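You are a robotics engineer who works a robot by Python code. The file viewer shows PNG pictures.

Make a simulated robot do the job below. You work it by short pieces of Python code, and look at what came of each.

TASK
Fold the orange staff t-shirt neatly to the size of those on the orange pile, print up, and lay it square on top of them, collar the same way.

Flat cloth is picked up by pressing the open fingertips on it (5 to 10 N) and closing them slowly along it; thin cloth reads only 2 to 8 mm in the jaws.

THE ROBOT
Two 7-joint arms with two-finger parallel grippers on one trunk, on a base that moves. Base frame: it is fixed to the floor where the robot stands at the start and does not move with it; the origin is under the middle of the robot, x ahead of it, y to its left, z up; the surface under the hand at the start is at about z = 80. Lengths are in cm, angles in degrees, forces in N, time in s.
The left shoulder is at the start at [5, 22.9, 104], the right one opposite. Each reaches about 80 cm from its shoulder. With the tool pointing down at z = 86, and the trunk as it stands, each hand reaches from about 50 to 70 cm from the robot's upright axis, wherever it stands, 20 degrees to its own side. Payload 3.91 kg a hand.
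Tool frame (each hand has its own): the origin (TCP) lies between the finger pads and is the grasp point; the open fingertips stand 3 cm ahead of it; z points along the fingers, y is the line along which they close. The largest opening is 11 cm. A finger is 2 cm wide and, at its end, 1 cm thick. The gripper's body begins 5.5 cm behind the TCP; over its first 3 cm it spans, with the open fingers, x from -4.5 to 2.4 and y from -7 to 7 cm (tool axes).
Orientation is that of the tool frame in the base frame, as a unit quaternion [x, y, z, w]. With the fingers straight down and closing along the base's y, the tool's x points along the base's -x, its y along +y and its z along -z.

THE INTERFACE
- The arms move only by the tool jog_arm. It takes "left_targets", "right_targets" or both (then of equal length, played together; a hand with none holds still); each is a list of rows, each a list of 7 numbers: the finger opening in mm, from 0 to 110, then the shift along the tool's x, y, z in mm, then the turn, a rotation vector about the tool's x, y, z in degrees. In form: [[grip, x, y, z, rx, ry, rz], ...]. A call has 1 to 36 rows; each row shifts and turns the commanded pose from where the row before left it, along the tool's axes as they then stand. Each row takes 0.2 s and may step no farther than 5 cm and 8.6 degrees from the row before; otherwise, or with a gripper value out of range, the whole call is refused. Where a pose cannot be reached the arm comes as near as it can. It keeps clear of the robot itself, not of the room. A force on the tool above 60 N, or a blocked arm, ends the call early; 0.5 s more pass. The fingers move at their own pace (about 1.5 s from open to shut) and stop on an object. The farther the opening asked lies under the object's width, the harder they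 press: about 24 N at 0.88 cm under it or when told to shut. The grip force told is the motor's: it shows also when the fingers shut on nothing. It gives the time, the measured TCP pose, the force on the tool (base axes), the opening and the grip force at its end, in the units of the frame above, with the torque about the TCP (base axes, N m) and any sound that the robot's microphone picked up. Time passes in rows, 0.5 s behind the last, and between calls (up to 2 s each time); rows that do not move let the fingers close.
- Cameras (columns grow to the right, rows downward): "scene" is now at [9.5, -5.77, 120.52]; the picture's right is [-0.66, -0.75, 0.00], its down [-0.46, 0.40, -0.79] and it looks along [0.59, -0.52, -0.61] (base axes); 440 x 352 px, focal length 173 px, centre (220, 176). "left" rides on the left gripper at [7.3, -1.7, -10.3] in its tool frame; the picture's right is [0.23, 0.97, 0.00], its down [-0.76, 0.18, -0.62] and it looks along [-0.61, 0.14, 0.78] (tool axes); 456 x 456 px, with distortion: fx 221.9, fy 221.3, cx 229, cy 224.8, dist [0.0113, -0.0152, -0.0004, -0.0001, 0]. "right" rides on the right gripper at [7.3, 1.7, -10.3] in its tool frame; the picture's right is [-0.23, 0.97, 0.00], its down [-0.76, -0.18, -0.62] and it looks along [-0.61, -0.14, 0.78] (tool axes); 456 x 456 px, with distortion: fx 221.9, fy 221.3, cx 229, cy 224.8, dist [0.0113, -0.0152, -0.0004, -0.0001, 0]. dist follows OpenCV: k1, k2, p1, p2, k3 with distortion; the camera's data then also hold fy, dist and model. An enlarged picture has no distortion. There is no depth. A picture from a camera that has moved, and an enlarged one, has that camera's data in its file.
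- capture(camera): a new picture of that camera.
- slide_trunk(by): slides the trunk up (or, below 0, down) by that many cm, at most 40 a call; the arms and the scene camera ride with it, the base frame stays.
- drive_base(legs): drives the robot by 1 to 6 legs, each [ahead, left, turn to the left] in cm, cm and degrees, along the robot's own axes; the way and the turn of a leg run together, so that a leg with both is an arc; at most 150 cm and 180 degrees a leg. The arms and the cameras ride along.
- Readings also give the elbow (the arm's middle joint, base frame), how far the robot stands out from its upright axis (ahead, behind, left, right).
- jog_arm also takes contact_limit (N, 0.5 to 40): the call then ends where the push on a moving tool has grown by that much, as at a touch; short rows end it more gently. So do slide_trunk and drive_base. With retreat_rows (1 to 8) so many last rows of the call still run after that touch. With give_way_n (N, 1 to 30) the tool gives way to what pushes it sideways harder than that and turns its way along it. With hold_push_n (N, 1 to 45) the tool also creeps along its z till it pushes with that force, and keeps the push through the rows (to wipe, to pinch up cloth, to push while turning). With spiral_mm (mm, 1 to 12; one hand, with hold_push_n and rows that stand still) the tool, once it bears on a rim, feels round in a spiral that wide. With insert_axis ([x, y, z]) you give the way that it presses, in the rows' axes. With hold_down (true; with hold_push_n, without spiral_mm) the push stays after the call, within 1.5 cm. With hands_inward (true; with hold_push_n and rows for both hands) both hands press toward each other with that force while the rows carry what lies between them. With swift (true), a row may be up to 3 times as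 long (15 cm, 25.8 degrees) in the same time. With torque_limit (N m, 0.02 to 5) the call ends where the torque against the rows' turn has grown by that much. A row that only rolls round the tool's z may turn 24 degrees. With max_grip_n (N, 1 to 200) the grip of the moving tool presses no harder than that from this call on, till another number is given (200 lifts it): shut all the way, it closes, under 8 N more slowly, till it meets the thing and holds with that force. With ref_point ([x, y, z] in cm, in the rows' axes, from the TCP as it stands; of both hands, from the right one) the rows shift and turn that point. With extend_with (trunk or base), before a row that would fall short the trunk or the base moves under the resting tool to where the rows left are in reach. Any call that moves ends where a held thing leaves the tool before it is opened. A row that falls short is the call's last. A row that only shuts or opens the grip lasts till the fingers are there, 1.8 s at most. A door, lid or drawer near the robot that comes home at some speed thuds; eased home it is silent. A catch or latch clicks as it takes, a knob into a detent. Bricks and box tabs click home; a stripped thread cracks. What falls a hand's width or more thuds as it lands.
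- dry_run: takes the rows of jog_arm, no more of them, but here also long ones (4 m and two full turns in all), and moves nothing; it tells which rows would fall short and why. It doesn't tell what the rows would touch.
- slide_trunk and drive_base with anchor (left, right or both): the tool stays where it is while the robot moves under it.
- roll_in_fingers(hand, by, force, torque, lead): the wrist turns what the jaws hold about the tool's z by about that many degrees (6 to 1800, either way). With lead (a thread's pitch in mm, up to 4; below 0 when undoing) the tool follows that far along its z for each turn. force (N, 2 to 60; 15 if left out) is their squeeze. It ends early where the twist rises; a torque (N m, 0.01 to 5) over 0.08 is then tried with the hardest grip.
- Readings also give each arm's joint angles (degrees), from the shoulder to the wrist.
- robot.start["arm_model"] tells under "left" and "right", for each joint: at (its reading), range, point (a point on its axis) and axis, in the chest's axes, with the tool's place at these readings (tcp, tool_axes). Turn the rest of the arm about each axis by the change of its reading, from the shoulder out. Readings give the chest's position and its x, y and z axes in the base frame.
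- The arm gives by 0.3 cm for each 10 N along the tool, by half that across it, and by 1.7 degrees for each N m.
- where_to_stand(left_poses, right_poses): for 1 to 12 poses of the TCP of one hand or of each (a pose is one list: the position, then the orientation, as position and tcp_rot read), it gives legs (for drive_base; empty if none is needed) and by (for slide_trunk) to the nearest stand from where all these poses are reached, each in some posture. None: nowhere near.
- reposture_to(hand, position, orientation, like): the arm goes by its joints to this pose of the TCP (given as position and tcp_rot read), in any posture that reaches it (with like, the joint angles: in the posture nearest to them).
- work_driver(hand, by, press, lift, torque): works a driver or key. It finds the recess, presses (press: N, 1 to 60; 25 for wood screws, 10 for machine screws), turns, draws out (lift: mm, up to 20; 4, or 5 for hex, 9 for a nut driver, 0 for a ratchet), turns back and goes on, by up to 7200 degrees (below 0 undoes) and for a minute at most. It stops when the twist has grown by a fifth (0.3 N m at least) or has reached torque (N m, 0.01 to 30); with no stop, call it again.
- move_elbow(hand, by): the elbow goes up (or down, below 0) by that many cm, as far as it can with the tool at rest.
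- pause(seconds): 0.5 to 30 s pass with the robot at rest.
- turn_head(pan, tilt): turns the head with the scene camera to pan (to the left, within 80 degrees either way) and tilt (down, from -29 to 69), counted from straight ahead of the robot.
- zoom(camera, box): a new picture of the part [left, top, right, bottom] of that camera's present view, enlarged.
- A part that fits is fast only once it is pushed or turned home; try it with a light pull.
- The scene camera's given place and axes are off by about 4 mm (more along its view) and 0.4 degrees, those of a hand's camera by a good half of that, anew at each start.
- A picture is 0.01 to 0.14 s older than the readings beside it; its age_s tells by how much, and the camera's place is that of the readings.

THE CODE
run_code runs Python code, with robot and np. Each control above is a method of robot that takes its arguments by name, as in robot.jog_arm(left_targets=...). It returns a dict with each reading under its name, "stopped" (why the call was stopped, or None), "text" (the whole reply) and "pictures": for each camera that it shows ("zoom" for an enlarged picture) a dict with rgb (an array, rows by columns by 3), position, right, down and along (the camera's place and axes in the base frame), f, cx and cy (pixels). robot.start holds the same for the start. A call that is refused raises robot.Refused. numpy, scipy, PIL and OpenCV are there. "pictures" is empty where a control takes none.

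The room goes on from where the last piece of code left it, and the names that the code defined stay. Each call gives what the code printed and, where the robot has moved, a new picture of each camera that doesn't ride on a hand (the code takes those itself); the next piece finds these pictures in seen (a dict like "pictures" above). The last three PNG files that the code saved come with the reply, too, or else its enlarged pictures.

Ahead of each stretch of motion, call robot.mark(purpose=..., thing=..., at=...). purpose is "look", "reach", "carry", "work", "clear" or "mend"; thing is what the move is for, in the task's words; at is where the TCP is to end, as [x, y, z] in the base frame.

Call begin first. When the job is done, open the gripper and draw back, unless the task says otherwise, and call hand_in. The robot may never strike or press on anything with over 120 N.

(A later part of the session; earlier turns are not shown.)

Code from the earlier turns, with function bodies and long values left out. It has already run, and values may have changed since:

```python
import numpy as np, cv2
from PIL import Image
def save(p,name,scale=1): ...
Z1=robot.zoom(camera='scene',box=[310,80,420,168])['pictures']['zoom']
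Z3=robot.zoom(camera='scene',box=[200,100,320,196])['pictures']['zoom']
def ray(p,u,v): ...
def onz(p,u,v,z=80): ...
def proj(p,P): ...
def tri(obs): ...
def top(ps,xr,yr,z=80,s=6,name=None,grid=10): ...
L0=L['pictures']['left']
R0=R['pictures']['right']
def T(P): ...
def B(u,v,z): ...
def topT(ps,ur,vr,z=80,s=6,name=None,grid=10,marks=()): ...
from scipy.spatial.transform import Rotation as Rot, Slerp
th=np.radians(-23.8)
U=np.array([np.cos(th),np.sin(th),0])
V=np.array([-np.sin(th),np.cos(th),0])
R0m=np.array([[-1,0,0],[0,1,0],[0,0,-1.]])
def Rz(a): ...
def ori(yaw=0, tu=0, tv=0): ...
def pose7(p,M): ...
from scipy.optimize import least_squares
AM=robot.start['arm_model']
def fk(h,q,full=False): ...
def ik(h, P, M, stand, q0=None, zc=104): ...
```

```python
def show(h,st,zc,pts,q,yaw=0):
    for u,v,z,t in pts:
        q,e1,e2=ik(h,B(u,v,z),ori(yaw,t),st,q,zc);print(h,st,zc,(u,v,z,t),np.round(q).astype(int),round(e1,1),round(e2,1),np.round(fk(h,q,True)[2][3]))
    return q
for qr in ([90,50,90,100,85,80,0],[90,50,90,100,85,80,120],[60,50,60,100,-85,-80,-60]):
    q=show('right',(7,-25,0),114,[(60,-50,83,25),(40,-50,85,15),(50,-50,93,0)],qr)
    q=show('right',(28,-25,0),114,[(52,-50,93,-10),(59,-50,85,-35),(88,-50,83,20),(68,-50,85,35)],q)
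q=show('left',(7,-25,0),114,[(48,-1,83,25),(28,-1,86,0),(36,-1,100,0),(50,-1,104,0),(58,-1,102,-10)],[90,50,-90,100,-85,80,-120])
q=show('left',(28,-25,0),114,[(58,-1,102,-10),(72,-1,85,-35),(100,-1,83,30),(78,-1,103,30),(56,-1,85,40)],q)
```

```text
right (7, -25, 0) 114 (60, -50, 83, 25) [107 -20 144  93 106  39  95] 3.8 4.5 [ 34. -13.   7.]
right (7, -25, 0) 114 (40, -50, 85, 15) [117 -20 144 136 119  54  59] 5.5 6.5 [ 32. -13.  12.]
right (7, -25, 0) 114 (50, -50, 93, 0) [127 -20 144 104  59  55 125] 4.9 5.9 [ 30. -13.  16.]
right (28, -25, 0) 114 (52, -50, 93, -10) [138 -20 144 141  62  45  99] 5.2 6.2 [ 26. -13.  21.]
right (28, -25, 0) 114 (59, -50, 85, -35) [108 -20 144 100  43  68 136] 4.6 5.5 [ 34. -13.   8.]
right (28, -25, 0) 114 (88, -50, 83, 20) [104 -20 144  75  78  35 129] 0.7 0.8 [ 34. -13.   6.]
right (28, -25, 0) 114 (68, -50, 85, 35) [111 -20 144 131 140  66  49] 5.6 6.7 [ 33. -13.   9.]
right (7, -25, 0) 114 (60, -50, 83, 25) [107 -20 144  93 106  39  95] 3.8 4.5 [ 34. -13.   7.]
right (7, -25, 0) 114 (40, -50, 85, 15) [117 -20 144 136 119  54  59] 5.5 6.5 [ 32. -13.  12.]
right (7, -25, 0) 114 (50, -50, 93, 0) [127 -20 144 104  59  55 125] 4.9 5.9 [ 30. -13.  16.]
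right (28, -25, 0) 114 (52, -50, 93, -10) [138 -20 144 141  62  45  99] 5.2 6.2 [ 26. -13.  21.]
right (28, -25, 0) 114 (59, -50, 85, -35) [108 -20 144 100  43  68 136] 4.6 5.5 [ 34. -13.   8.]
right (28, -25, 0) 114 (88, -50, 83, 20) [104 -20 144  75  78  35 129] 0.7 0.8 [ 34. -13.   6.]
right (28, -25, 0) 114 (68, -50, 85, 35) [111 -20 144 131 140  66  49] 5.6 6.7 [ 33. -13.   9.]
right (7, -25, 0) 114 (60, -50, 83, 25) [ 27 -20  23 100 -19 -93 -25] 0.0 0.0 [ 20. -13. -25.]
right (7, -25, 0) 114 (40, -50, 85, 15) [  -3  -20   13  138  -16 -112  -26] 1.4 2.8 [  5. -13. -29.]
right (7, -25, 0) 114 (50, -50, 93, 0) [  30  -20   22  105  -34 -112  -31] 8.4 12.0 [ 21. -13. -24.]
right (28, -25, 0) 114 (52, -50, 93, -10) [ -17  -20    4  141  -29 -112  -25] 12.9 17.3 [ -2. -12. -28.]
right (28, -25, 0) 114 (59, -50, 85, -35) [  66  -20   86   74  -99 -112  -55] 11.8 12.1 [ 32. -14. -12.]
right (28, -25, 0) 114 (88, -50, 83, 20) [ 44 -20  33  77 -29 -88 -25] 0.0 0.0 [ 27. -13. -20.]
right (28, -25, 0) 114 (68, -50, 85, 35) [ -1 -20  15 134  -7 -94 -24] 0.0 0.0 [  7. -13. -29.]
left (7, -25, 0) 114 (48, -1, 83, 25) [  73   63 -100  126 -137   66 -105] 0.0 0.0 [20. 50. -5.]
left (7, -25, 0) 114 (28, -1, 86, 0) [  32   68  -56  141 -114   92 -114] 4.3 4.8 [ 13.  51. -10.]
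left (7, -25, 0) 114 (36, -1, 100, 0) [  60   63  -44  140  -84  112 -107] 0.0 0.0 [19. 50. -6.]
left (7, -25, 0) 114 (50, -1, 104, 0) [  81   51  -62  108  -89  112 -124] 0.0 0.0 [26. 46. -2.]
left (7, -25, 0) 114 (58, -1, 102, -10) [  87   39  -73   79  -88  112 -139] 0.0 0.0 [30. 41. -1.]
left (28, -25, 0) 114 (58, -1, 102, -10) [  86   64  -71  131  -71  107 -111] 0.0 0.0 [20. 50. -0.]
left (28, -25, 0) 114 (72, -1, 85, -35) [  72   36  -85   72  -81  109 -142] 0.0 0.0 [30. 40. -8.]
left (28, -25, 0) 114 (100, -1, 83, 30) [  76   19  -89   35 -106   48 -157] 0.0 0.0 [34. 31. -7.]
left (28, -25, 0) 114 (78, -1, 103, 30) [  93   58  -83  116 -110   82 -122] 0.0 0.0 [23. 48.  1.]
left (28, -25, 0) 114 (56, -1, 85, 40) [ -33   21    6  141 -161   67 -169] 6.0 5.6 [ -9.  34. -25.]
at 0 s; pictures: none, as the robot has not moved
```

```python
for yaw in (0,180):
  for zc in (108,):
    q=show('right',(3,-26,0),zc,[(60,-50,83,25),(40,-50,85,15),(50,-50,93,0)],[80,50,-90,100,-85,80,-100 if yaw==0 else 50],yaw)
    q=show('right',(28,-26,0),zc,[(54,-50,93,-10),(59,-50,85,-35),(88,-50,83,10),(78,-50,93,20),(68,-50,85,35)],q,yaw)
    q=show('left',(3,-26,0),zc,[(48,-1,83,25),(28,-1,86,0),(36,-1,100,0),(50,-1,104,0),(58,-1,102,-10)],[90,50,-90,100,-85,80,-120 if yaw==0 else 50],yaw)
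    q=show('left',(28,-26,0),zc,[(58,-1,102,-10),(72,-1,85,-35),(100,-1,83,25),(78,-1,103,25),(56,-1,85,25)],q,yaw)
```

```text
right (3, -26, 0) 108 (60, -50, 83, 25) [  84   47  -96   94 -115   64 -127] 0.0 0.0 [ 27. -44.  -2.]
right (3, -26, 0) 108 (40, -50, 85, 15) [  87   67  -97  134 -112   78 -110] 0.0 0.0 [ 19. -51.  -1.]
right (3, -26, 0) 108 (50, -50, 93, 0) [  94   51  -89  100  -86   94 -130] 0.0 0.0 [ 26. -46.   2.]
right (28, -26, 0) 108 (54, -50, 93, -10) [  97   70  -88  140  -73   97 -109] 0.0 0.0 [ 17. -51.   2.]
right (28, -26, 0) 108 (59, -50, 85, -35) [  83   56  -96  111  -69  101 -123] 0.0 0.0 [ 24. -47.  -2.]
right (28, -26, 0) 108 (88, -50, 83, 10) [  87   36  -97   71  -95   73 -144] 0.0 0.0 [ 31. -39.  -2.]
right (28, -26, 0) 108 (78, -50, 93, 20) [  97   55  -93  109 -102   79 -124] 0.0 0.0 [ 24. -47.   2.]
right (28, -26, 0) 108 (68, -50, 85, 35) [  82   69 -100  139 -140   71 -100] 0.0 0.0 [ 18. -51.  -2.]
left (3, -26, 0) 108 (48, -1, 83, 25) [  82   63  -97  122 -124   69 -114] 0.0 0.0 [21. 50. -2.]
left (3, -26, 0) 108 (28, -1, 86, 0) [  66   74  -73  141  -96   92 -114] 2.7 3.3 [15. 52. -4.]
left (3, -26, 0) 108 (36, -1, 100, 0) [  87   64  -62  128  -75  110 -113] 0.0 0.0 [20. 50.  0.]
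left (3, -26, 0) 108 (50, -1, 104, 0) [  98   47  -73   94  -83  112 -132] 0.0 0.0 [27. 44.  4.]
left (3, -26, 0) 108 (58, -1, 102, -10) [ 102   32  -86   60  -81  112 -149] 0.0 0.0 [32. 37.  6.]
left (28, -26, 0) 108 (58, -1, 102, -10) [ 108   65  -83  126  -60  108 -113] 0.0 0.0 [19. 50.  5.]
left (28, -26, 0) 108 (72, -1, 85, -35) [  85   40  -96   76  -70  108 -141] 0.0 0.0 [30. 41. -2.]
left (28, -26, 0) 108 (100, -1, 83, 25) [  85   18  -99   34  -91   56 -162] 0.0 0.0 [35. 31. -3.]
left (28, -26, 0) 108 (78, -1, 103, 25) [ 111   56  -93  108  -94   85 -127] 0.0 0.0 [23. 47.  7.]
left (28, -26, 0) 108 (56, -1, 85, 25) [  11   56  -19  141 -131   99 -129] 6.4 6.3 [ 10.  48. -17.]
right (3, -26, 0) 108 (60, -50, 83, 25) [  82   47  -93   94 -116   66   53] 0.0 0.0 [ 27. -44.  -3.]
right (3, -26, 0) 108 (40, -50, 85, 15) [  83   67  -93  134 -113   79   69] 0.0 0.0 [ 19. -51.  -2.]
right (3, -26, 0) 108 (50, -50, 93, 0) [ 92  50 -85 100 -88  96  50] 0.0 0.0 [ 26. -46.   1.]
right (28, -26, 0) 108 (54, -50, 93, -10) [ 94  70 -85 140 -73  98  71] 0.0 0.0 [ 17. -51.   1.]
right (28, -26, 0) 108 (59, -50, 85, -35) [ 81  56 -93 111 -69 102  57] 0.0 0.0 [ 24. -48.  -3.]
right (28, -26, 0) 108 (88, -50, 83, 10) [ 86  36 -95  71 -97  74  36] 0.0 0.0 [ 31. -39.  -2.]
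right (28, -26, 0) 108 (78, -50, 93, 20) [  95   55  -91  109 -103   81   55] 0.0 0.0 [ 24. -47.   2.]
right (28, -26, 0) 108 (68, -50, 85, 35) [  80   70  -98  139 -140   72   79] 0.0 0.0 [ 17. -51.  -2.]
left (3, -26, 0) 108 (48, -1, 83, 25) [  81   63  -96  122 -124   69   66] 0.0 0.0 [21. 50. -3.]
left (3, -26, 0) 108 (28, -1, 86, 0) [ 65  73 -71 141 -96  93  66] 2.7 3.3 [15. 52. -4.]
left (3, -26, 0) 108 (36, -1, 100, 0) [ 85  64 -60 128 -75 111  67] 0.0 0.0 [20. 50. -0.]
left (3, -26, 0) 108 (50, -1, 104, 0) [ 98  47 -73  94 -83 112  48] 0.0 0.0 [27. 44.  4.]
left (3, -26, 0) 108 (58, -1, 102, -10) [102  32 -86  60 -81 112  31] 0.0 0.0 [32. 37.  6.]
left (28, -26, 0) 108 (58, -1, 102, -10) [108  65 -83 126 -60 108  67] 0.0 0.0 [19. 50.  5.]
left (28, -26, 0) 108 (72, -1, 85, -35) [ 85  40 -96  76 -70 108  39] 0.0 0.0 [30. 41. -2.]
left (28, -26, 0) 108 (100, -1, 83, 25) [ 85  18 -99  34 -91  56  18] 0.0 0.0 [35. 31. -3.]
left (28, -26, 0) 108 (78, -1, 103, 25) [111  56 -93 108 -94  85  53] 0.0 0.0 [23. 47.  7.]
left (28, -26, 0) 108 (56, -1, 85, 25) [  11   56  -19  141 -131   99   51] 6.4 6.3 [ 10.  48. -17.]
at 0 s; pictures: none, as the robot has not moved
```

```python
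ST={}
def upd(r):
    for k,v in r.items():
        if k not in('pictures','text'): ST[k]=v
    return r
upd(robot.start)
def cur(h): return np.array(ST[h+'_position'],float),Rot.from_quat(ST[h+'_tcp_rot']).as_matrix()
def stand():
    x,y,a=ST['robot x, y, heading'];t=T([x,y,0]);return (t[0],t[1],a-np.degrees(th))
def status(r=None):
    if r is not None: upd(r);print('stopped:',r.get('stopped'),'t',r.get('time'))
    print('stand',np.round(stand(),1),'chest z',ST['chest position'][2])
    for h in('left','right'):
        P,M=cur(h);z=M[:,2]
        print(h,'uvz',np.round(T(P),2),'lean u,v',np.round(np.degrees([np.arctan2(z@U,-z[2]),np.arctan2(z@V,-z[2])]),1),'gap',ST[h+'_finger_gap'],'gf',ST[h+'_grip_force'],'F',ST[h+'_contact_force'],'q',np.round(ST[h+'_joint angles']).astype(int))
def leg_to(u,v,a):
    x,y,hd=ST['robot x, y, heading'];d=Rz(hd).T@(B(u,v,0)-np.array([x,y,0]));t=a+np.degrees(th)-hd
    k=1 if abs(t)<1e-3 else np.radians(t)/2/np.sin(np.radians(t)/2)
    d=Rz(-t/2)@d*k
    return [float(d[0]),float(d[1]),float(t)]
lg=leg_to(2,-26,0);print(lg)
robot.mark(purpose='reach',thing='orange staff t-shirt',at=B(48,-1,83).tolist())
r=robot.drive_base(legs=[lg]);status(r)
r=robot.slide_trunk(by=8);status(r)
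```

```text
[-3.4280893904146104, -25.71912208023657, -24.0]
stopped: None t 3.1
stand [  2.3 -26.   -0.5] chest z 104.0
left uvz [ 42.84 -33.94 105.67] lean u,v [ 0.2 -0.2] gap 10.99 gf 0.2 F [0.0, 0.1, -0.1] q [ 120   -1  -90   73  -61   98 -104]
right uvz [ 34.38 -61.76 104.58] lean u,v [ 0.4 -0. ] gap 10.99 gf 0.1 F [-0.1, -0.3, 0.3] q [  -1  116   25  115  -57   98 -147]
stopped: None t 4.7
stand [  2.3 -26.   -0.5] chest z 111.9
left uvz [ 42.87 -33.94 113.59] lean u,v [ 0.2 -0.2] gap 10.99 gf 0.0 F [0.1, 0.0, 0.2] q [ 120   -1  -90   72  -61   98 -104]
right uvz [ 34.41 -61.78 112.57] lean u,v [0.3 0.1] gap 10.99 gf 0.1 F [0.0, 0.1, 0.2] q [  -1  116   25  115  -57   98 -147]
at 5 s; pictures: scene
```

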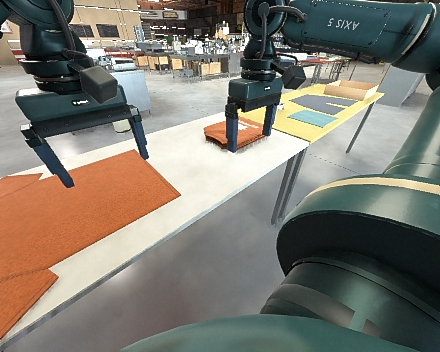

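```python
P2=robot.zoom(camera='scene',box=[198,102,278,166])['pictures']['zoom'];save(P2,'z1.png',2.5)
S1=seen['scene'];print({a:b for a,b in P2.items() if a!='rgb'})
R1=robot.capture(camera='right')['pictures']['right'];save(R1,'r.png',2)
save(Z1,'z2.png',2.5)
```

```text
{'position': array([ -2.45, -33.58, 128.42]), 'right': array([-0.91  , -0.4145,  0.    ]), 'down': array([-0.254 ,  0.5576, -0.7903]), 'along': array([ 0.3276, -0.7192, -0.6128]), 'f': 952.8, 'cx': 121.0, 'cy': 407.0, 'age_s': 0.03}
at 5 s; pictures: z1.png, r.png, z2.png
```

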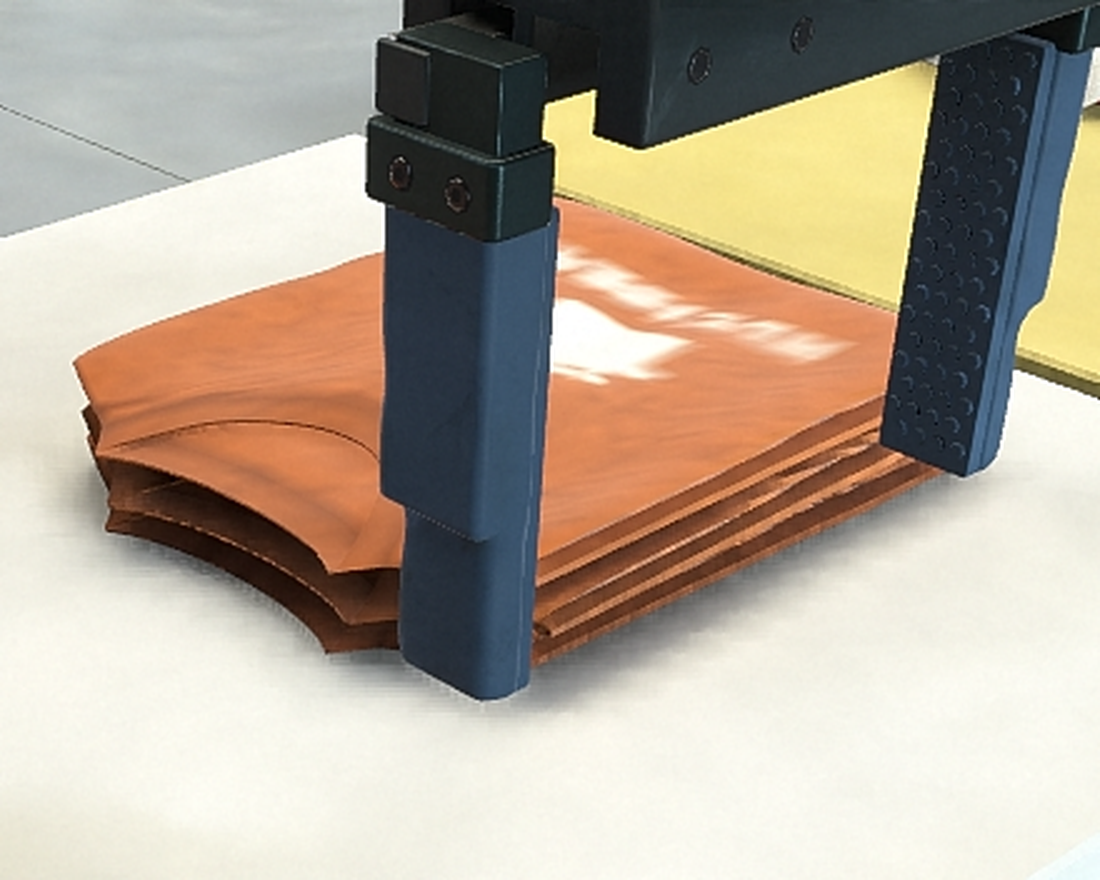

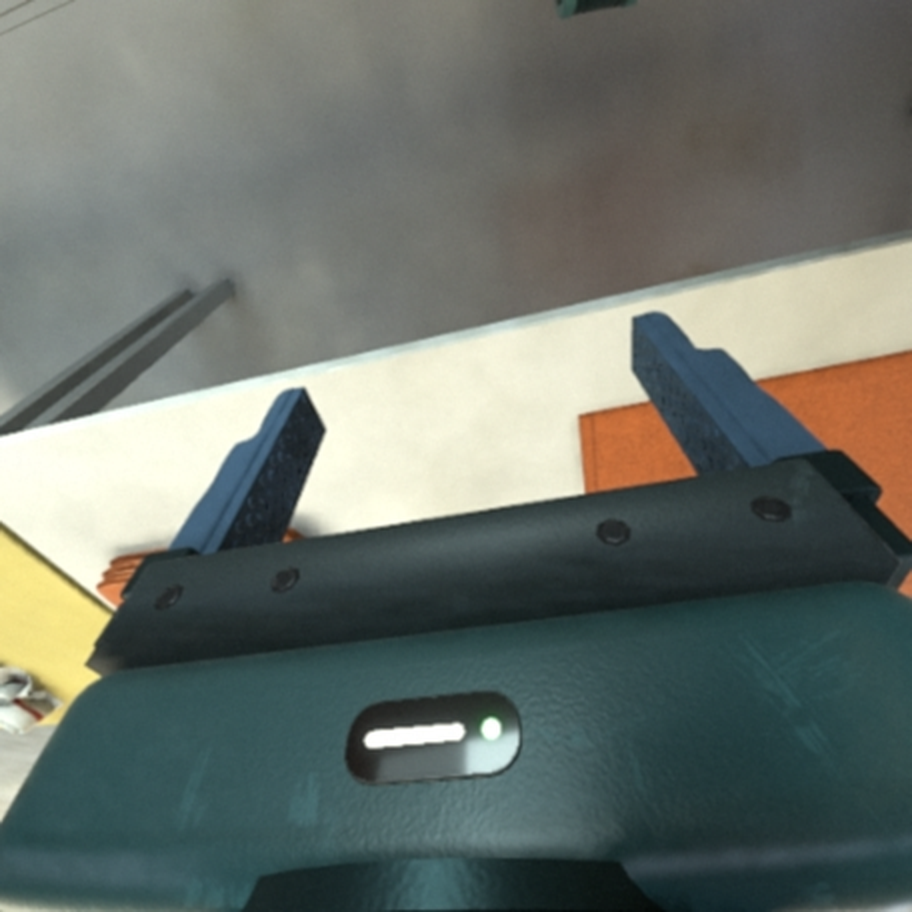

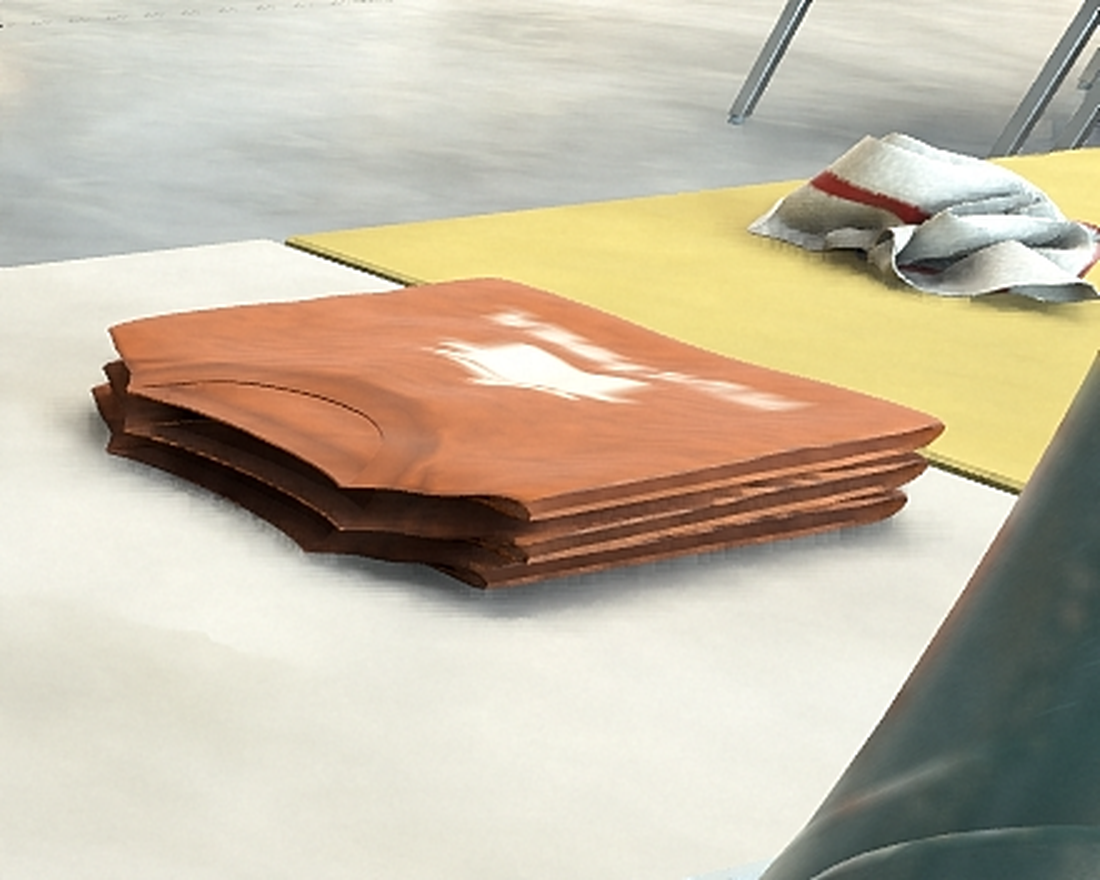

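```python
k=2.5
for n,(a,b) in dict(nkN=((340,487),(331,572)),nkF=((127,388),(96,456)),FL=((109,329),(74,361)),nkN3=((306,550),(330,652)),nkF3=((108,450),(106,530)),nkN2=((341,529),(349,624))).items():
    P,e=tri([(Z1,a[0]/k,a[1]/k),(P2,b[0]/k,b[1]/k)]);print(n,np.round(T(P),1),e)
print('hem', T(onz(R1,581/2,415/2,80.3)), T(onz(R0,29/2,331/2,80.3)), T(onz(Z3,767/2,459/2,80.3)))
print('edge',[np.round(T(onz(R1,a/2,b/2,80)),1) for a,b in ((200,400),(500,325),(900,240))])
def rows(h,poses,start=None):
    P,M=cur(h) if start is None else start;out=[]
    for g,P2_,M2 in poses:
        d=M.T@(P2_-P)*10;rv=np.degrees(Rot.from_matrix(M.T@M2).as_rotvec())
        out.append([float(g)]+[float(x) for x in d]+[float(x) for x in rv]);P,M=P2_,M2
    return out
from scipy.interpolate import PchipInterpolator,CubicSpline
def ease(n,a=0.25):
    t=(np.arange(n)+.5)/n;w=np.minimum(1,np.minimum(t,1-t)/a+0.15);return np.cumsum(w)/w.sum()
def path(h,way,n,ts=None,start=None,a=0.25):
    # way: list of (grip_mm,P,M); smooth curve from the present pose
    P,M=cur(h) if start is None else start[:2]
    g0=ST[h+'_finger_gap']*10 if (start is None or len(start)<3) else start[2]
    Ps=np.array([P]+[w[1] for w in way]);Ms=Rot.from_matrix([M]+[w[2] for w in way]);G=np.array([g0]+[w[0] for w in way],float)
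    if way[0][0]==0: G[0]=0
    if ts is None:
        d=np.linalg.norm(np.diff(Ps,axis=0),axis=1)+0.01;ts=np.cumsum(d)/d.sum()
    ts=np.r_[0,ts];ts[-1]=1;s=np.clip(ease(n,a),0,1)
    pp=PchipInterpolator(ts,Ps)(s);mm=Slerp(ts,Ms)(s).as_matrix();gg=np.clip(np.interp(s,ts,G),0,110)
    return list(zip(gg,pp,mm))
def chk(rw):
    a=np.array(rw);return round(np.linalg.norm(a[:,1:4],axis=1).max(),1),round(np.linalg.norm(a[:,4:],axis=1).max(),1)
lr=rows('left',path('left',[(60,B(46,-1,90),ori(0,20))],14));print(chk(lr))
print(robot.dry_run(left_targets=lr)['text'])
rr=rows('right',path('right',[(60,B(57,-50,90),ori(0,25))],14))
print(robot.dry_run(left_targets=lr,right_targets=rr)['text'])
```

```text
nkN [ 74.3 -89.4  84.5] [np.float64(0.02), np.float64(0.02)]
nkF [ 88.6 -88.6  84.9] [np.float64(0.12), np.float64(0.12)]
FL [ 94.7 -92.3  86.2] [np.float64(0.01), np.float64(0.01)]
nkN3 [ 74.8 -89.7  80.7] [np.float64(0.09), np.float64(0.09)]
nkF3 [ 88.9 -89.2  81.1] [np.float64(0.05), np.float64(0.05)]
nkN2 [ 73.3 -89.5  82.6] [np.float64(0.03), np.float64(0.03)]
hem [ 58.89514829 -53.04470399  80.3       ] [ 58.66195372 -52.91256055  80.3       ] [ 58.62618327 -53.7622127   80.3       ]
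edge [array([ 46.8, -95. ,  80. ]), array([ 46. , -60.2,  80. ]), array([ 46.5, -23.5,  80. ])]
(np.float64(35.4), np.float64(1.7))
every row is in reach
every row is in reach
at 5 s; pictures: scene
```

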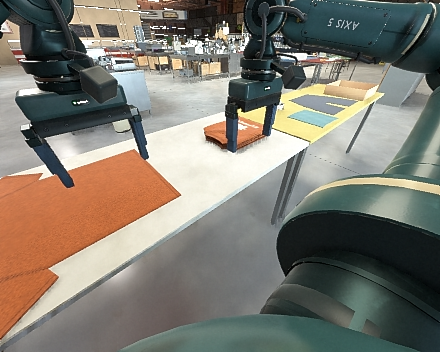

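```python
robot.mark(purpose='reach',thing='near sleeve of the orange t-shirt',at=B(48,-1,83).tolist())
lr=rows('left',path('left',[(65,B(45.5,-1,89),ori(0,22))],14))
r=robot.jog_arm(left_targets=lr);status(r)
robot.mark(purpose='reach',thing='near hem corner of the orange t-shirt',at=B(60,-49.5,83).tolist())
Pr=B(56,-49.5,92);Mr=ori(0,25)
q,e1,e2=ik('right',Pr,Mr,stand(),[80,50,-90,100,-100,70,-120],112);print(q,e1,e2)
r=robot.reposture_to(hand='right',position=Pr.tolist(),orientation=Rot.from_matrix(Mr).as_quat().tolist(),like=[float(x) for x in q]);status(r)
P3=robot.zoom(camera='scene',box=[198,102,278,166])['pictures']['zoom'];save(P3,'z1.png',2.5)
L1=robot.capture(camera='left')['pictures']['left'];save(L1,'l.png',2)
R1=robot.capture(camera='right')['pictures']['right'];save(R1,'r.png',2)
```

```text
stopped: None t 7.8
stand [  2.2 -26.   -0.5] chest z 111.97
left uvz [45.42 -1.02 89.04] lean u,v [21.8 -0. ] gap 6.58 gf 0.0 F [0.2, -0.2, -0.3] q [ 103   62 -116  125 -114   66 -111]
right uvz [ 34.39 -61.77 112.59] lean u,v [ 0.5 -0. ] gap 10.99 gf 0.0 F [-0.3, -0.3, -0.1] q [  -1  116   25  115  -57   98 -147]
[  86.81451488   50.73461642  -90.91695048  103.22854173 -113.22637582
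   72.29360633 -124.20524214] 4.305594934363797e-05 0.00023301012926234236
stopped: None t 11.8
stand [  2.3 -26.   -0.5] chest z 111.97
left uvz [45.47 -1.02 89.1 ] lean u,v [21.8  0. ] gap 6.58 gf 0.1 F [-0.1, -0.3, -0.2] q [ 103   62 -116  125 -114   66 -111]
right uvz [ 56.02 -49.51  92.02] lean u,v [25.   0.1] gap 10.99 gf 0.0 F [-0.4, 0.2, -0.1] q [  85   51  -89  102 -114   73 -126]
at 12 s; pictures: scene, z1.png, l.png, r.png
```

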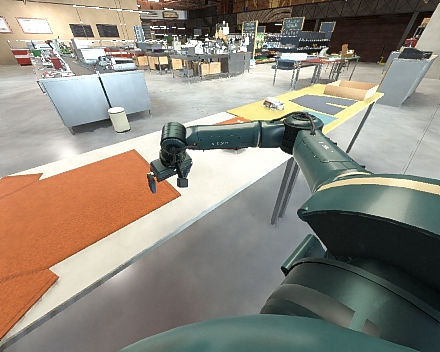

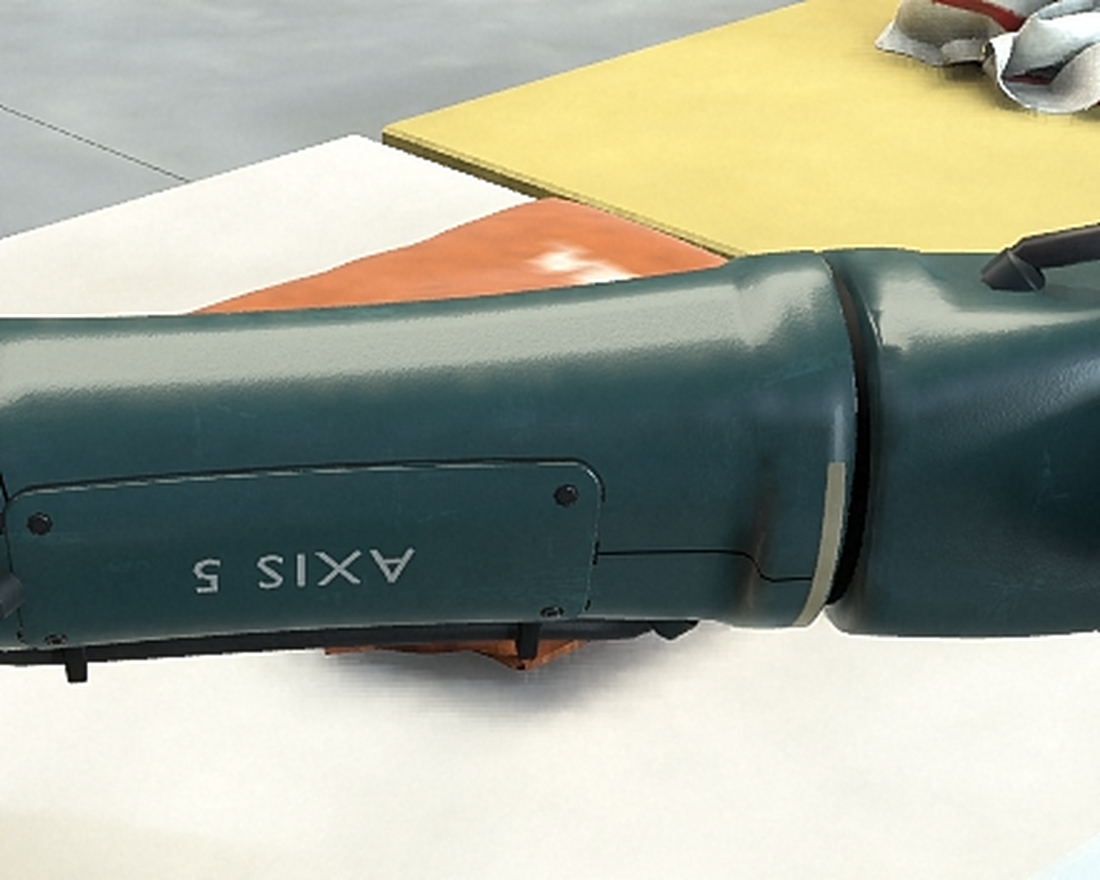

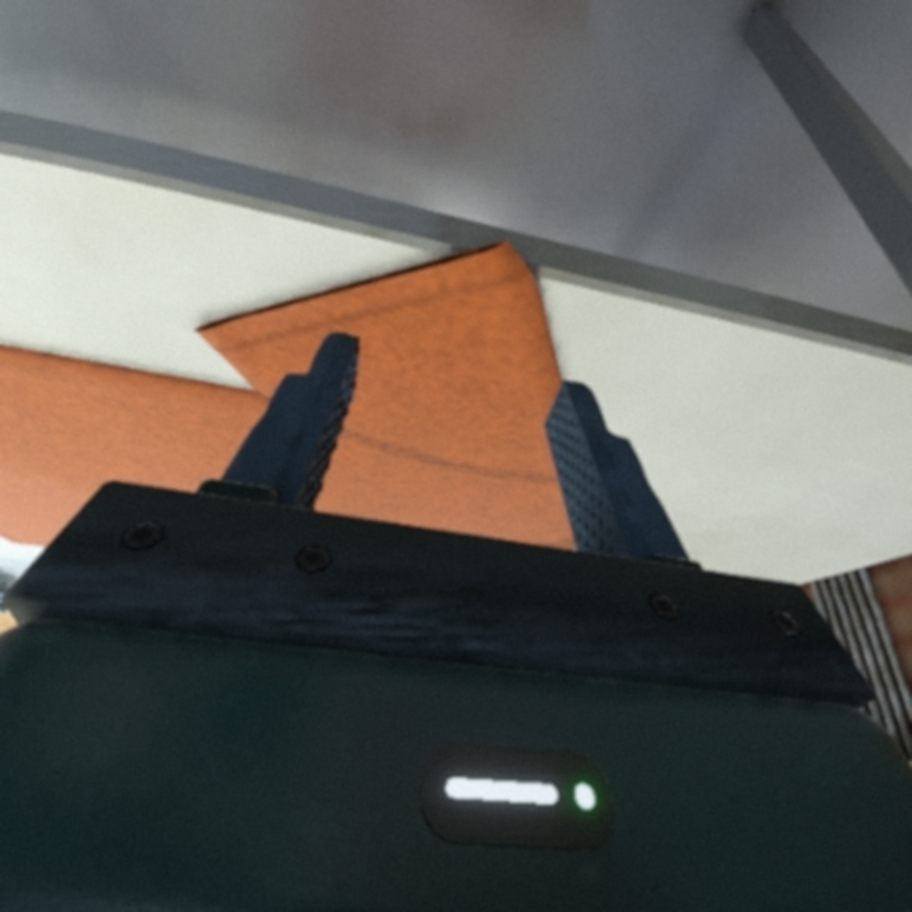

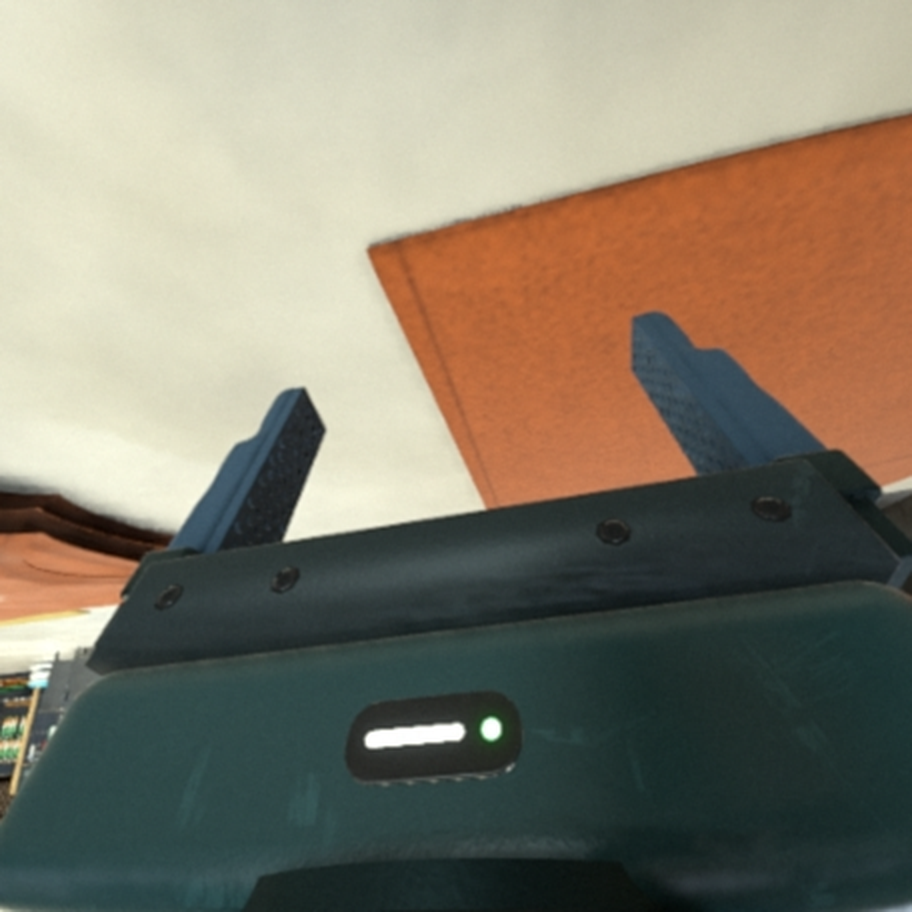

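```python
robot.mark(purpose='look',thing='orange staff t-shirt',at=cur('left')[0].tolist())
r=robot.turn_head(pan=0,tilt=45);upd(r)
print('tip',T(onz(L1,506/2,241/2,80.3)),'lo',T(onz(L1,197/2,329/2,80.4)),'edge',T(onz(L1,541/2,279/2,80.0)),T(onz(L1,200/2,193/2,80.0)))
print('hem',T(onz(R1,368/2,249/2,80.3)),T(onz(R1,800/2,136/2,80.3)))
print(T(tri([(R1,368/2,249/2),(R0,29/2,331/2)])[0]),T(tri([(L1,197/2,329/2),(L0,77/2,175/2),(R0,506/2,358/2)])[0]))
print('FR',T(tri([(Z1,495/k,279/k),(P3,555/k,198/k)])[0]),'NL3',T(tri([(Z1,486/k,587/k),(P3,524/k,669/k)])[0]))
a=topT(L1,(42,62),(-18,12),z=80.3,s=18,grid=5);b=topT(R1,(52,72),(-60,-35),z=80.3,s=18,grid=5)
Image.fromarray(np.hstack([a,b])).save('t.png')
```

```text
tip [4.52923834e+01 4.83168623e-02 8.03000000e+01] lo [ 54.1707569  -13.63912177  80.4       ] edge [46.78878044  2.06228888 80.        ] [ 46.66016325 -11.61855623  80.        ]
hem [ 58.51001034 -53.24028082  80.3       ] [ 58.27645665 -34.57664543  80.3       ]
[ 58.98178277 -53.42167998  79.72212728] [ 53.81026768 -13.49914185  80.6590867 ]
FR [  95.97871635 -124.88791012   85.90278404] NL3 [ 68.04155823 -94.14898945  81.08423669]
at 13 s; pictures: scene, t.png
```

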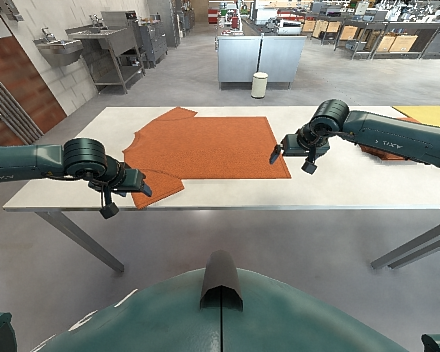

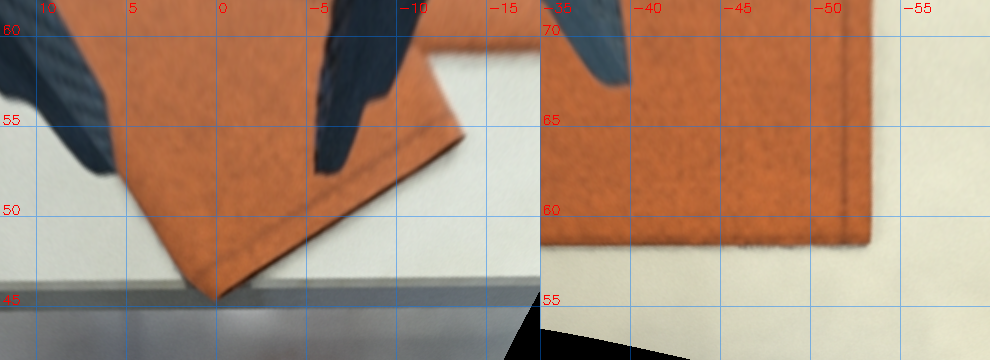

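```python
def contact_off(t):
    a=np.radians(t);return 3*np.sin(a)-0.9*np.cos(a)*np.sign(t), 3*np.cos(a)+0.9*abs(np.sin(a))
def move(lw=None,rw=None,n=10,lts=None,rts=None,dry=False,a=0.25,**kw):
    args={}
    if lw: args['left_targets']=rows('left',path('left',lw,n,lts,a=a))
    if rw: args['right_targets']=rows('right',path('right',rw,n,rts,a=a))
    print({k:chk(v) for k,v in args.items()})
    d=robot.dry_run(**args)['text']
    if dry or not d.startswith('every row is in reach'):
        print('DRY:',d);return None
    r=robot.jog_arm(**args,**kw);status(r);return r
def hands(name='h.png'):
    global Lc,Rc_
    Lc=robot.capture(camera='left')['pictures']['left'];Rc_=robot.capture(camera='right')['pictures']['right']
    Image.fromarray(np.hstack([Lc['rgb'],Rc_['rgb']])).resize((1368,684),Image.LANCZOS).save(name)
robot.mark(purpose='reach',thing='near sleeve tip and hem corner of the orange t-shirt',at=B(48.9,-1.4,83.4).tolist())
r=move([(58,B(48.7,-1.4,84.0),ori(0,22))],[(58,B(57.8,-49.3,87),ori(0,25)),(58,B(59.1,-49.2,84.0),ori(0,25))],n=8)
hands()
```

```text
{'left_targets': (np.float64(9.1), np.float64(0.0)), 'right_targets': (np.float64(13.0), np.float64(0.0))}
stopped: None t 15.5
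stand [  2.2 -26.   -0.5] chest z 112.12
left uvz [48.76 -1.46 83.98] lean u,v [22.2  0.2] gap 5.68 gf 0.0 F [0.0, 0.0, -0.1] q [  96   56 -118  115 -120   58 -110]
right uvz [ 59.1  -49.16  84.01] lean u,v [25.1 -0.2] gap 5.8 gf 0.0 F [-0.5, -0.1, 0.0] q [  77   44  -92   91 -119   64 -127]
at 16 s; pictures: scene, h.png
```

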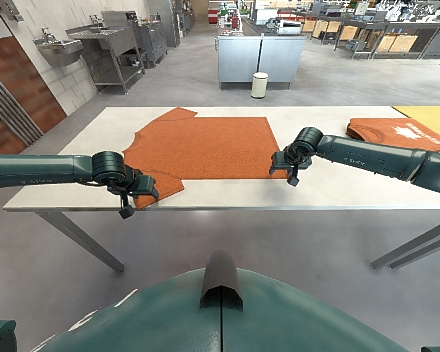

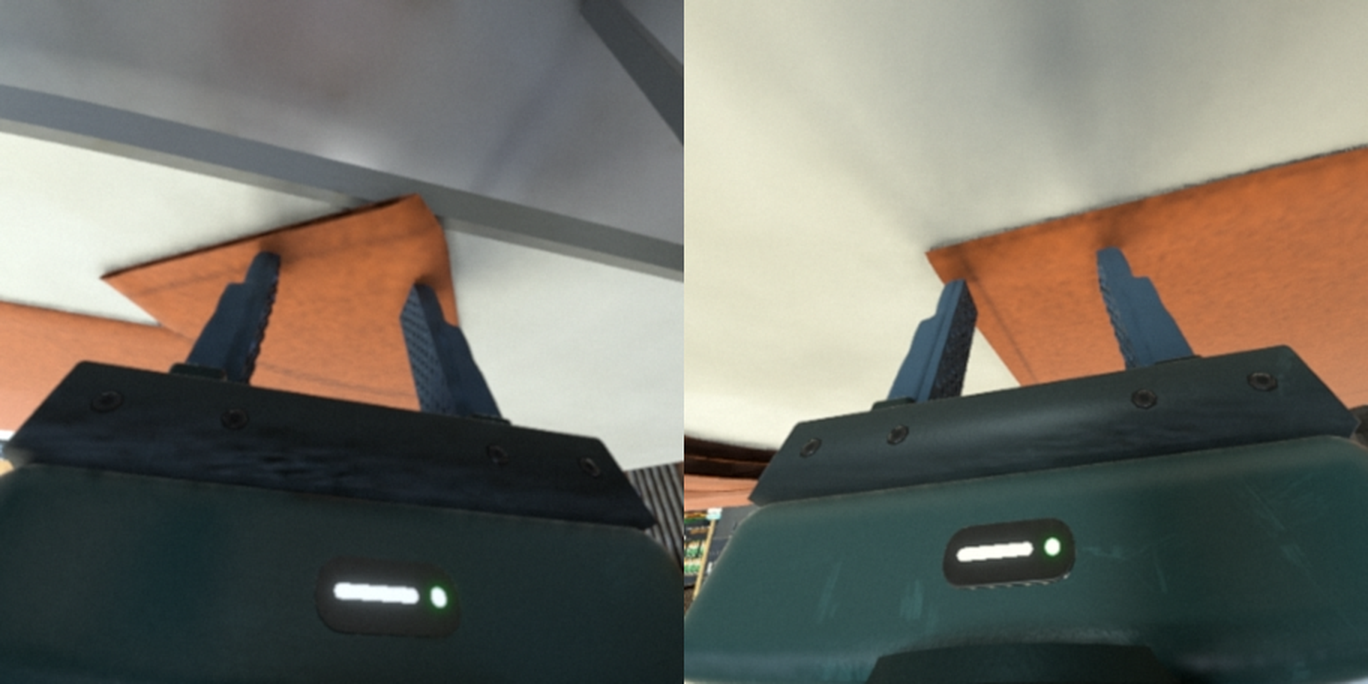

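```python
P4=robot.zoom(camera='scene',box=[340,100,440,180])['pictures']['zoom'];save(P4,'z1.png',2.5)
def pinch_rows(h,g0,shift=np.zeros(3),n0=7,n=10,n1=3):
    P,M=cur(h);d=M.T@np.asarray(shift,float)*10/n
    rw=[[g0,0,0,0,0,0,0] for i in range(n0)]
    rw+=[[float(g0*(1-(i+1)/n)),float(d[0]),float(d[1]),float(d[2]),0,0,0] for i in range(n)]
    rw+=[[0,0,0,0,0,0,0] for i in range(n1)]
    return rw
robot.mark(purpose='reach',thing='near sleeve tip and hem corner of the orange t-shirt',at=B(48.9,-1.4,83.2).tolist())
r=robot.jog_arm(left_targets=pinch_rows('left',58),right_targets=pinch_rows('right',58,2.2*V),hold_push_n=7);status(r);print(r['text'])
hands()
```

```text
stopped: None t 19.7
stand [  2.3 -26.   -0.5] chest z 112.12
left uvz [49.12 -1.49 83.6 ] lean u,v [22.7 -0.2] gap 0.61 gf 3.6 F [-0.2, 0.6, 7.1] q [  95   55 -118  114 -120   57 -110]
right uvz [ 59.76 -47.01  83.11] lean u,v [25.3 -0.1] gap 0.38 gf 23.8 F [-0.7, -1.5, 7.5] q [  76   40  -92   88 -121   63 -124]
time: 19.7
left_position: [44.34, -21.18, 83.6]
left_tcp_rot: [0.204, 0.959, -0.042, 0.192]
left_contact_force: [-0.2, 0.6, 7.1]
left_mean force: [-0.16, 0.6, 7.19]
left_torque: [0.01, -0.04, 0.02]
left_finger_gap: 0.61
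left_grip_force: 3.6
left_joint angles: [95.4, 55.4, -118.2, 113.9, -120.2, 57.3, -109.6]
left_elbow: [32.68, 8.91, 112.99]
right_position: [35.71, -67.13, 83.11]
right_tcp_rot: [0.204, 0.954, -0.045, 0.214]
right_contact_force: [-0.7, -1.5, 7.5]
right_mean force: [-0.66, -1.39, 7.49]
right_torque: [-0.09, -0.08, 0.02]
right_finger_gap: 0.38
right_grip_force: 23.8
right_joint angles: [76.5, 40.5, -91.9, 88.0, -120.9, 63.3, -124.5]
right_elbow: [0.81, -74.19, 106.31]
left joints allow a turn about the tool's z of: [70.0, -330.0]
right joints allow a turn about the tool's z of: [330.0, -50.0]
trunk travel left (down, up): [-34.0, 16.3]
robot x, y, heading: [-8.45, -24.74, -24.3]
stands out: [60.0, 30.0, 54.0, 48.0]
chest position: [-8.85, -24.39, 112.12]
chest axes: [[0.9118, -0.4107, 0.0013], [0.4107, 0.9118, 0.0001], [-0.0013, 0.0004, 1.0]]
head pan, tilt: [0.1, 45.0]
at 20 s; pictures: scene, z1.png, h.png
```

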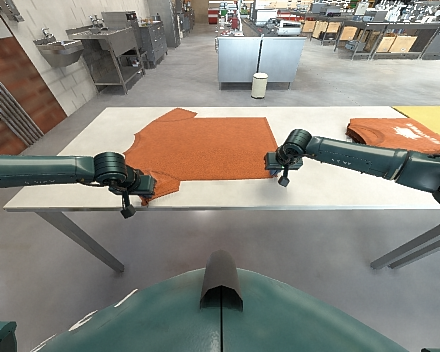

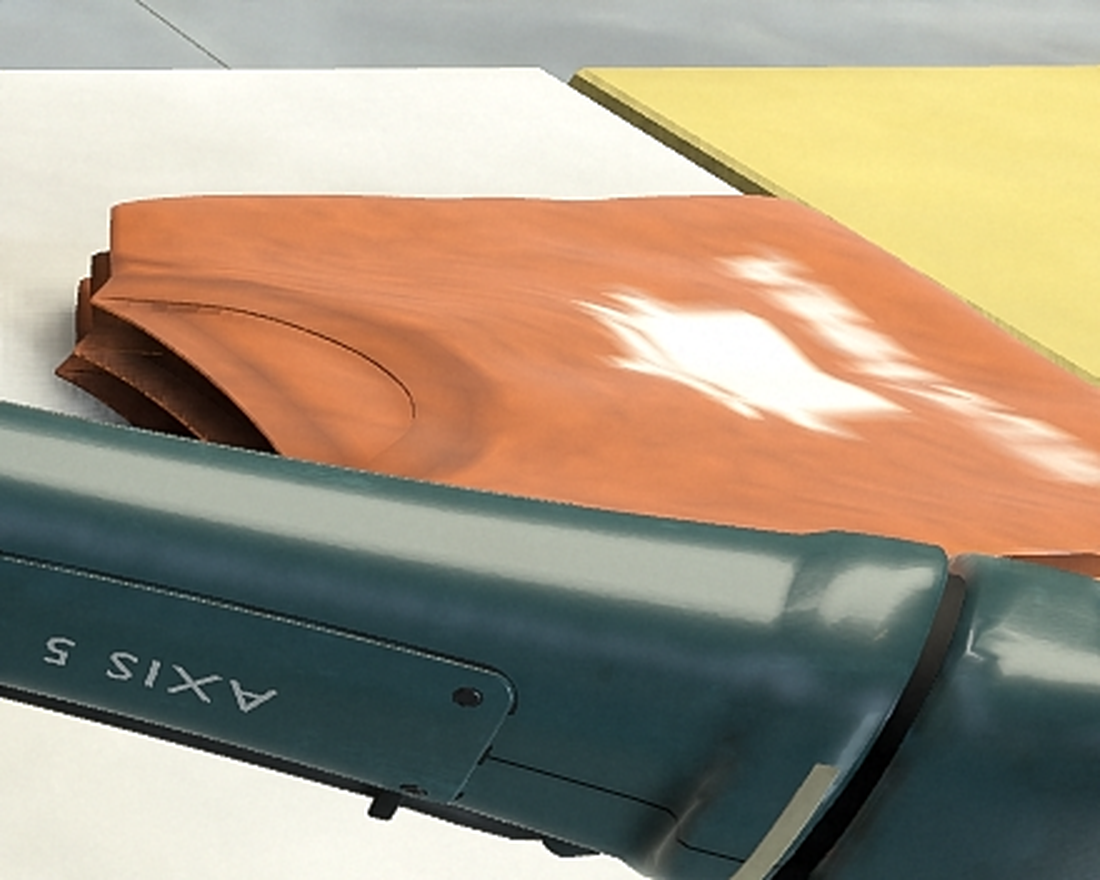

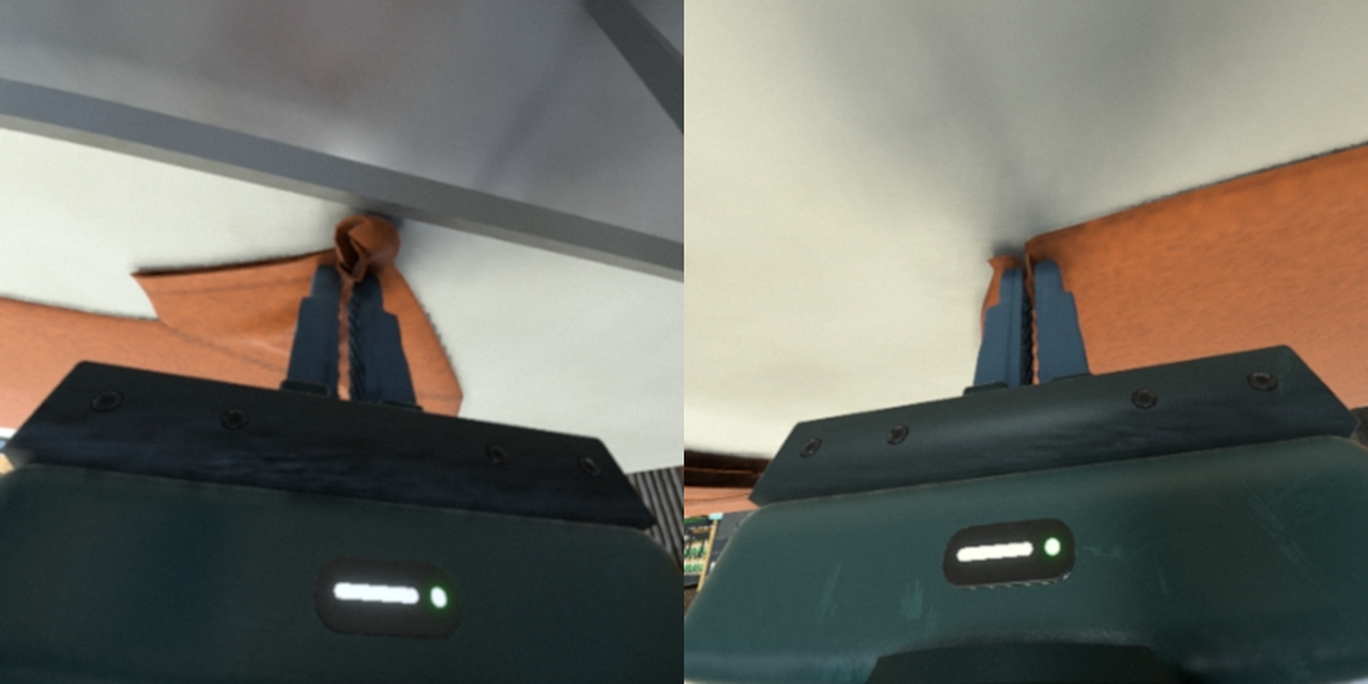

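```python
def zz(cam,box): 
    r=robot.zoom(camera=cam,box=box);return r['pictures']['zoom']
a=zz('left',[170,120,290,240]);b=zz('right',[160,130,280,250])
Image.fromarray(np.hstack([a['rgb'],b['rgb']])).resize((1368,684),Image.LANCZOS).save('h.png')
def survey(name='t.png',ur=(35,128),vr=(-70,30),z=80.4,s=9,nx=3,ny=2,grid=10,marks=()):
    global SV
    p=robot.capture(camera='scene')['pictures']['scene']
    c=np.array([B(u,v,z) for u in ur for v in vr]);x,y=proj(p,c)
    x0,x1,y0,y1=max(0,x.min()),min(440,x.max()),max(0,y.min()),min(352,y.max())
    ps=[p]
    for i in range(nx):
        for j in range(ny):
            bx=[max(0,x0+(x1-x0)*i/nx-2),max(0,y0+(y1-y0)*j/ny-2),min(440,x0+(x1-x0)*(i+1)/nx+2),min(352,y0+(y1-y0)*(j+1)/ny+2)]
            ps.append(zz('scene',[int(t) for t in bx]))
    SV=ps
    return topT(ps,ur,vr,z=z,s=s,name=name,grid=grid,marks=marks)
_=survey()
```

```text
at 20 s; pictures: h.png, t.png
```

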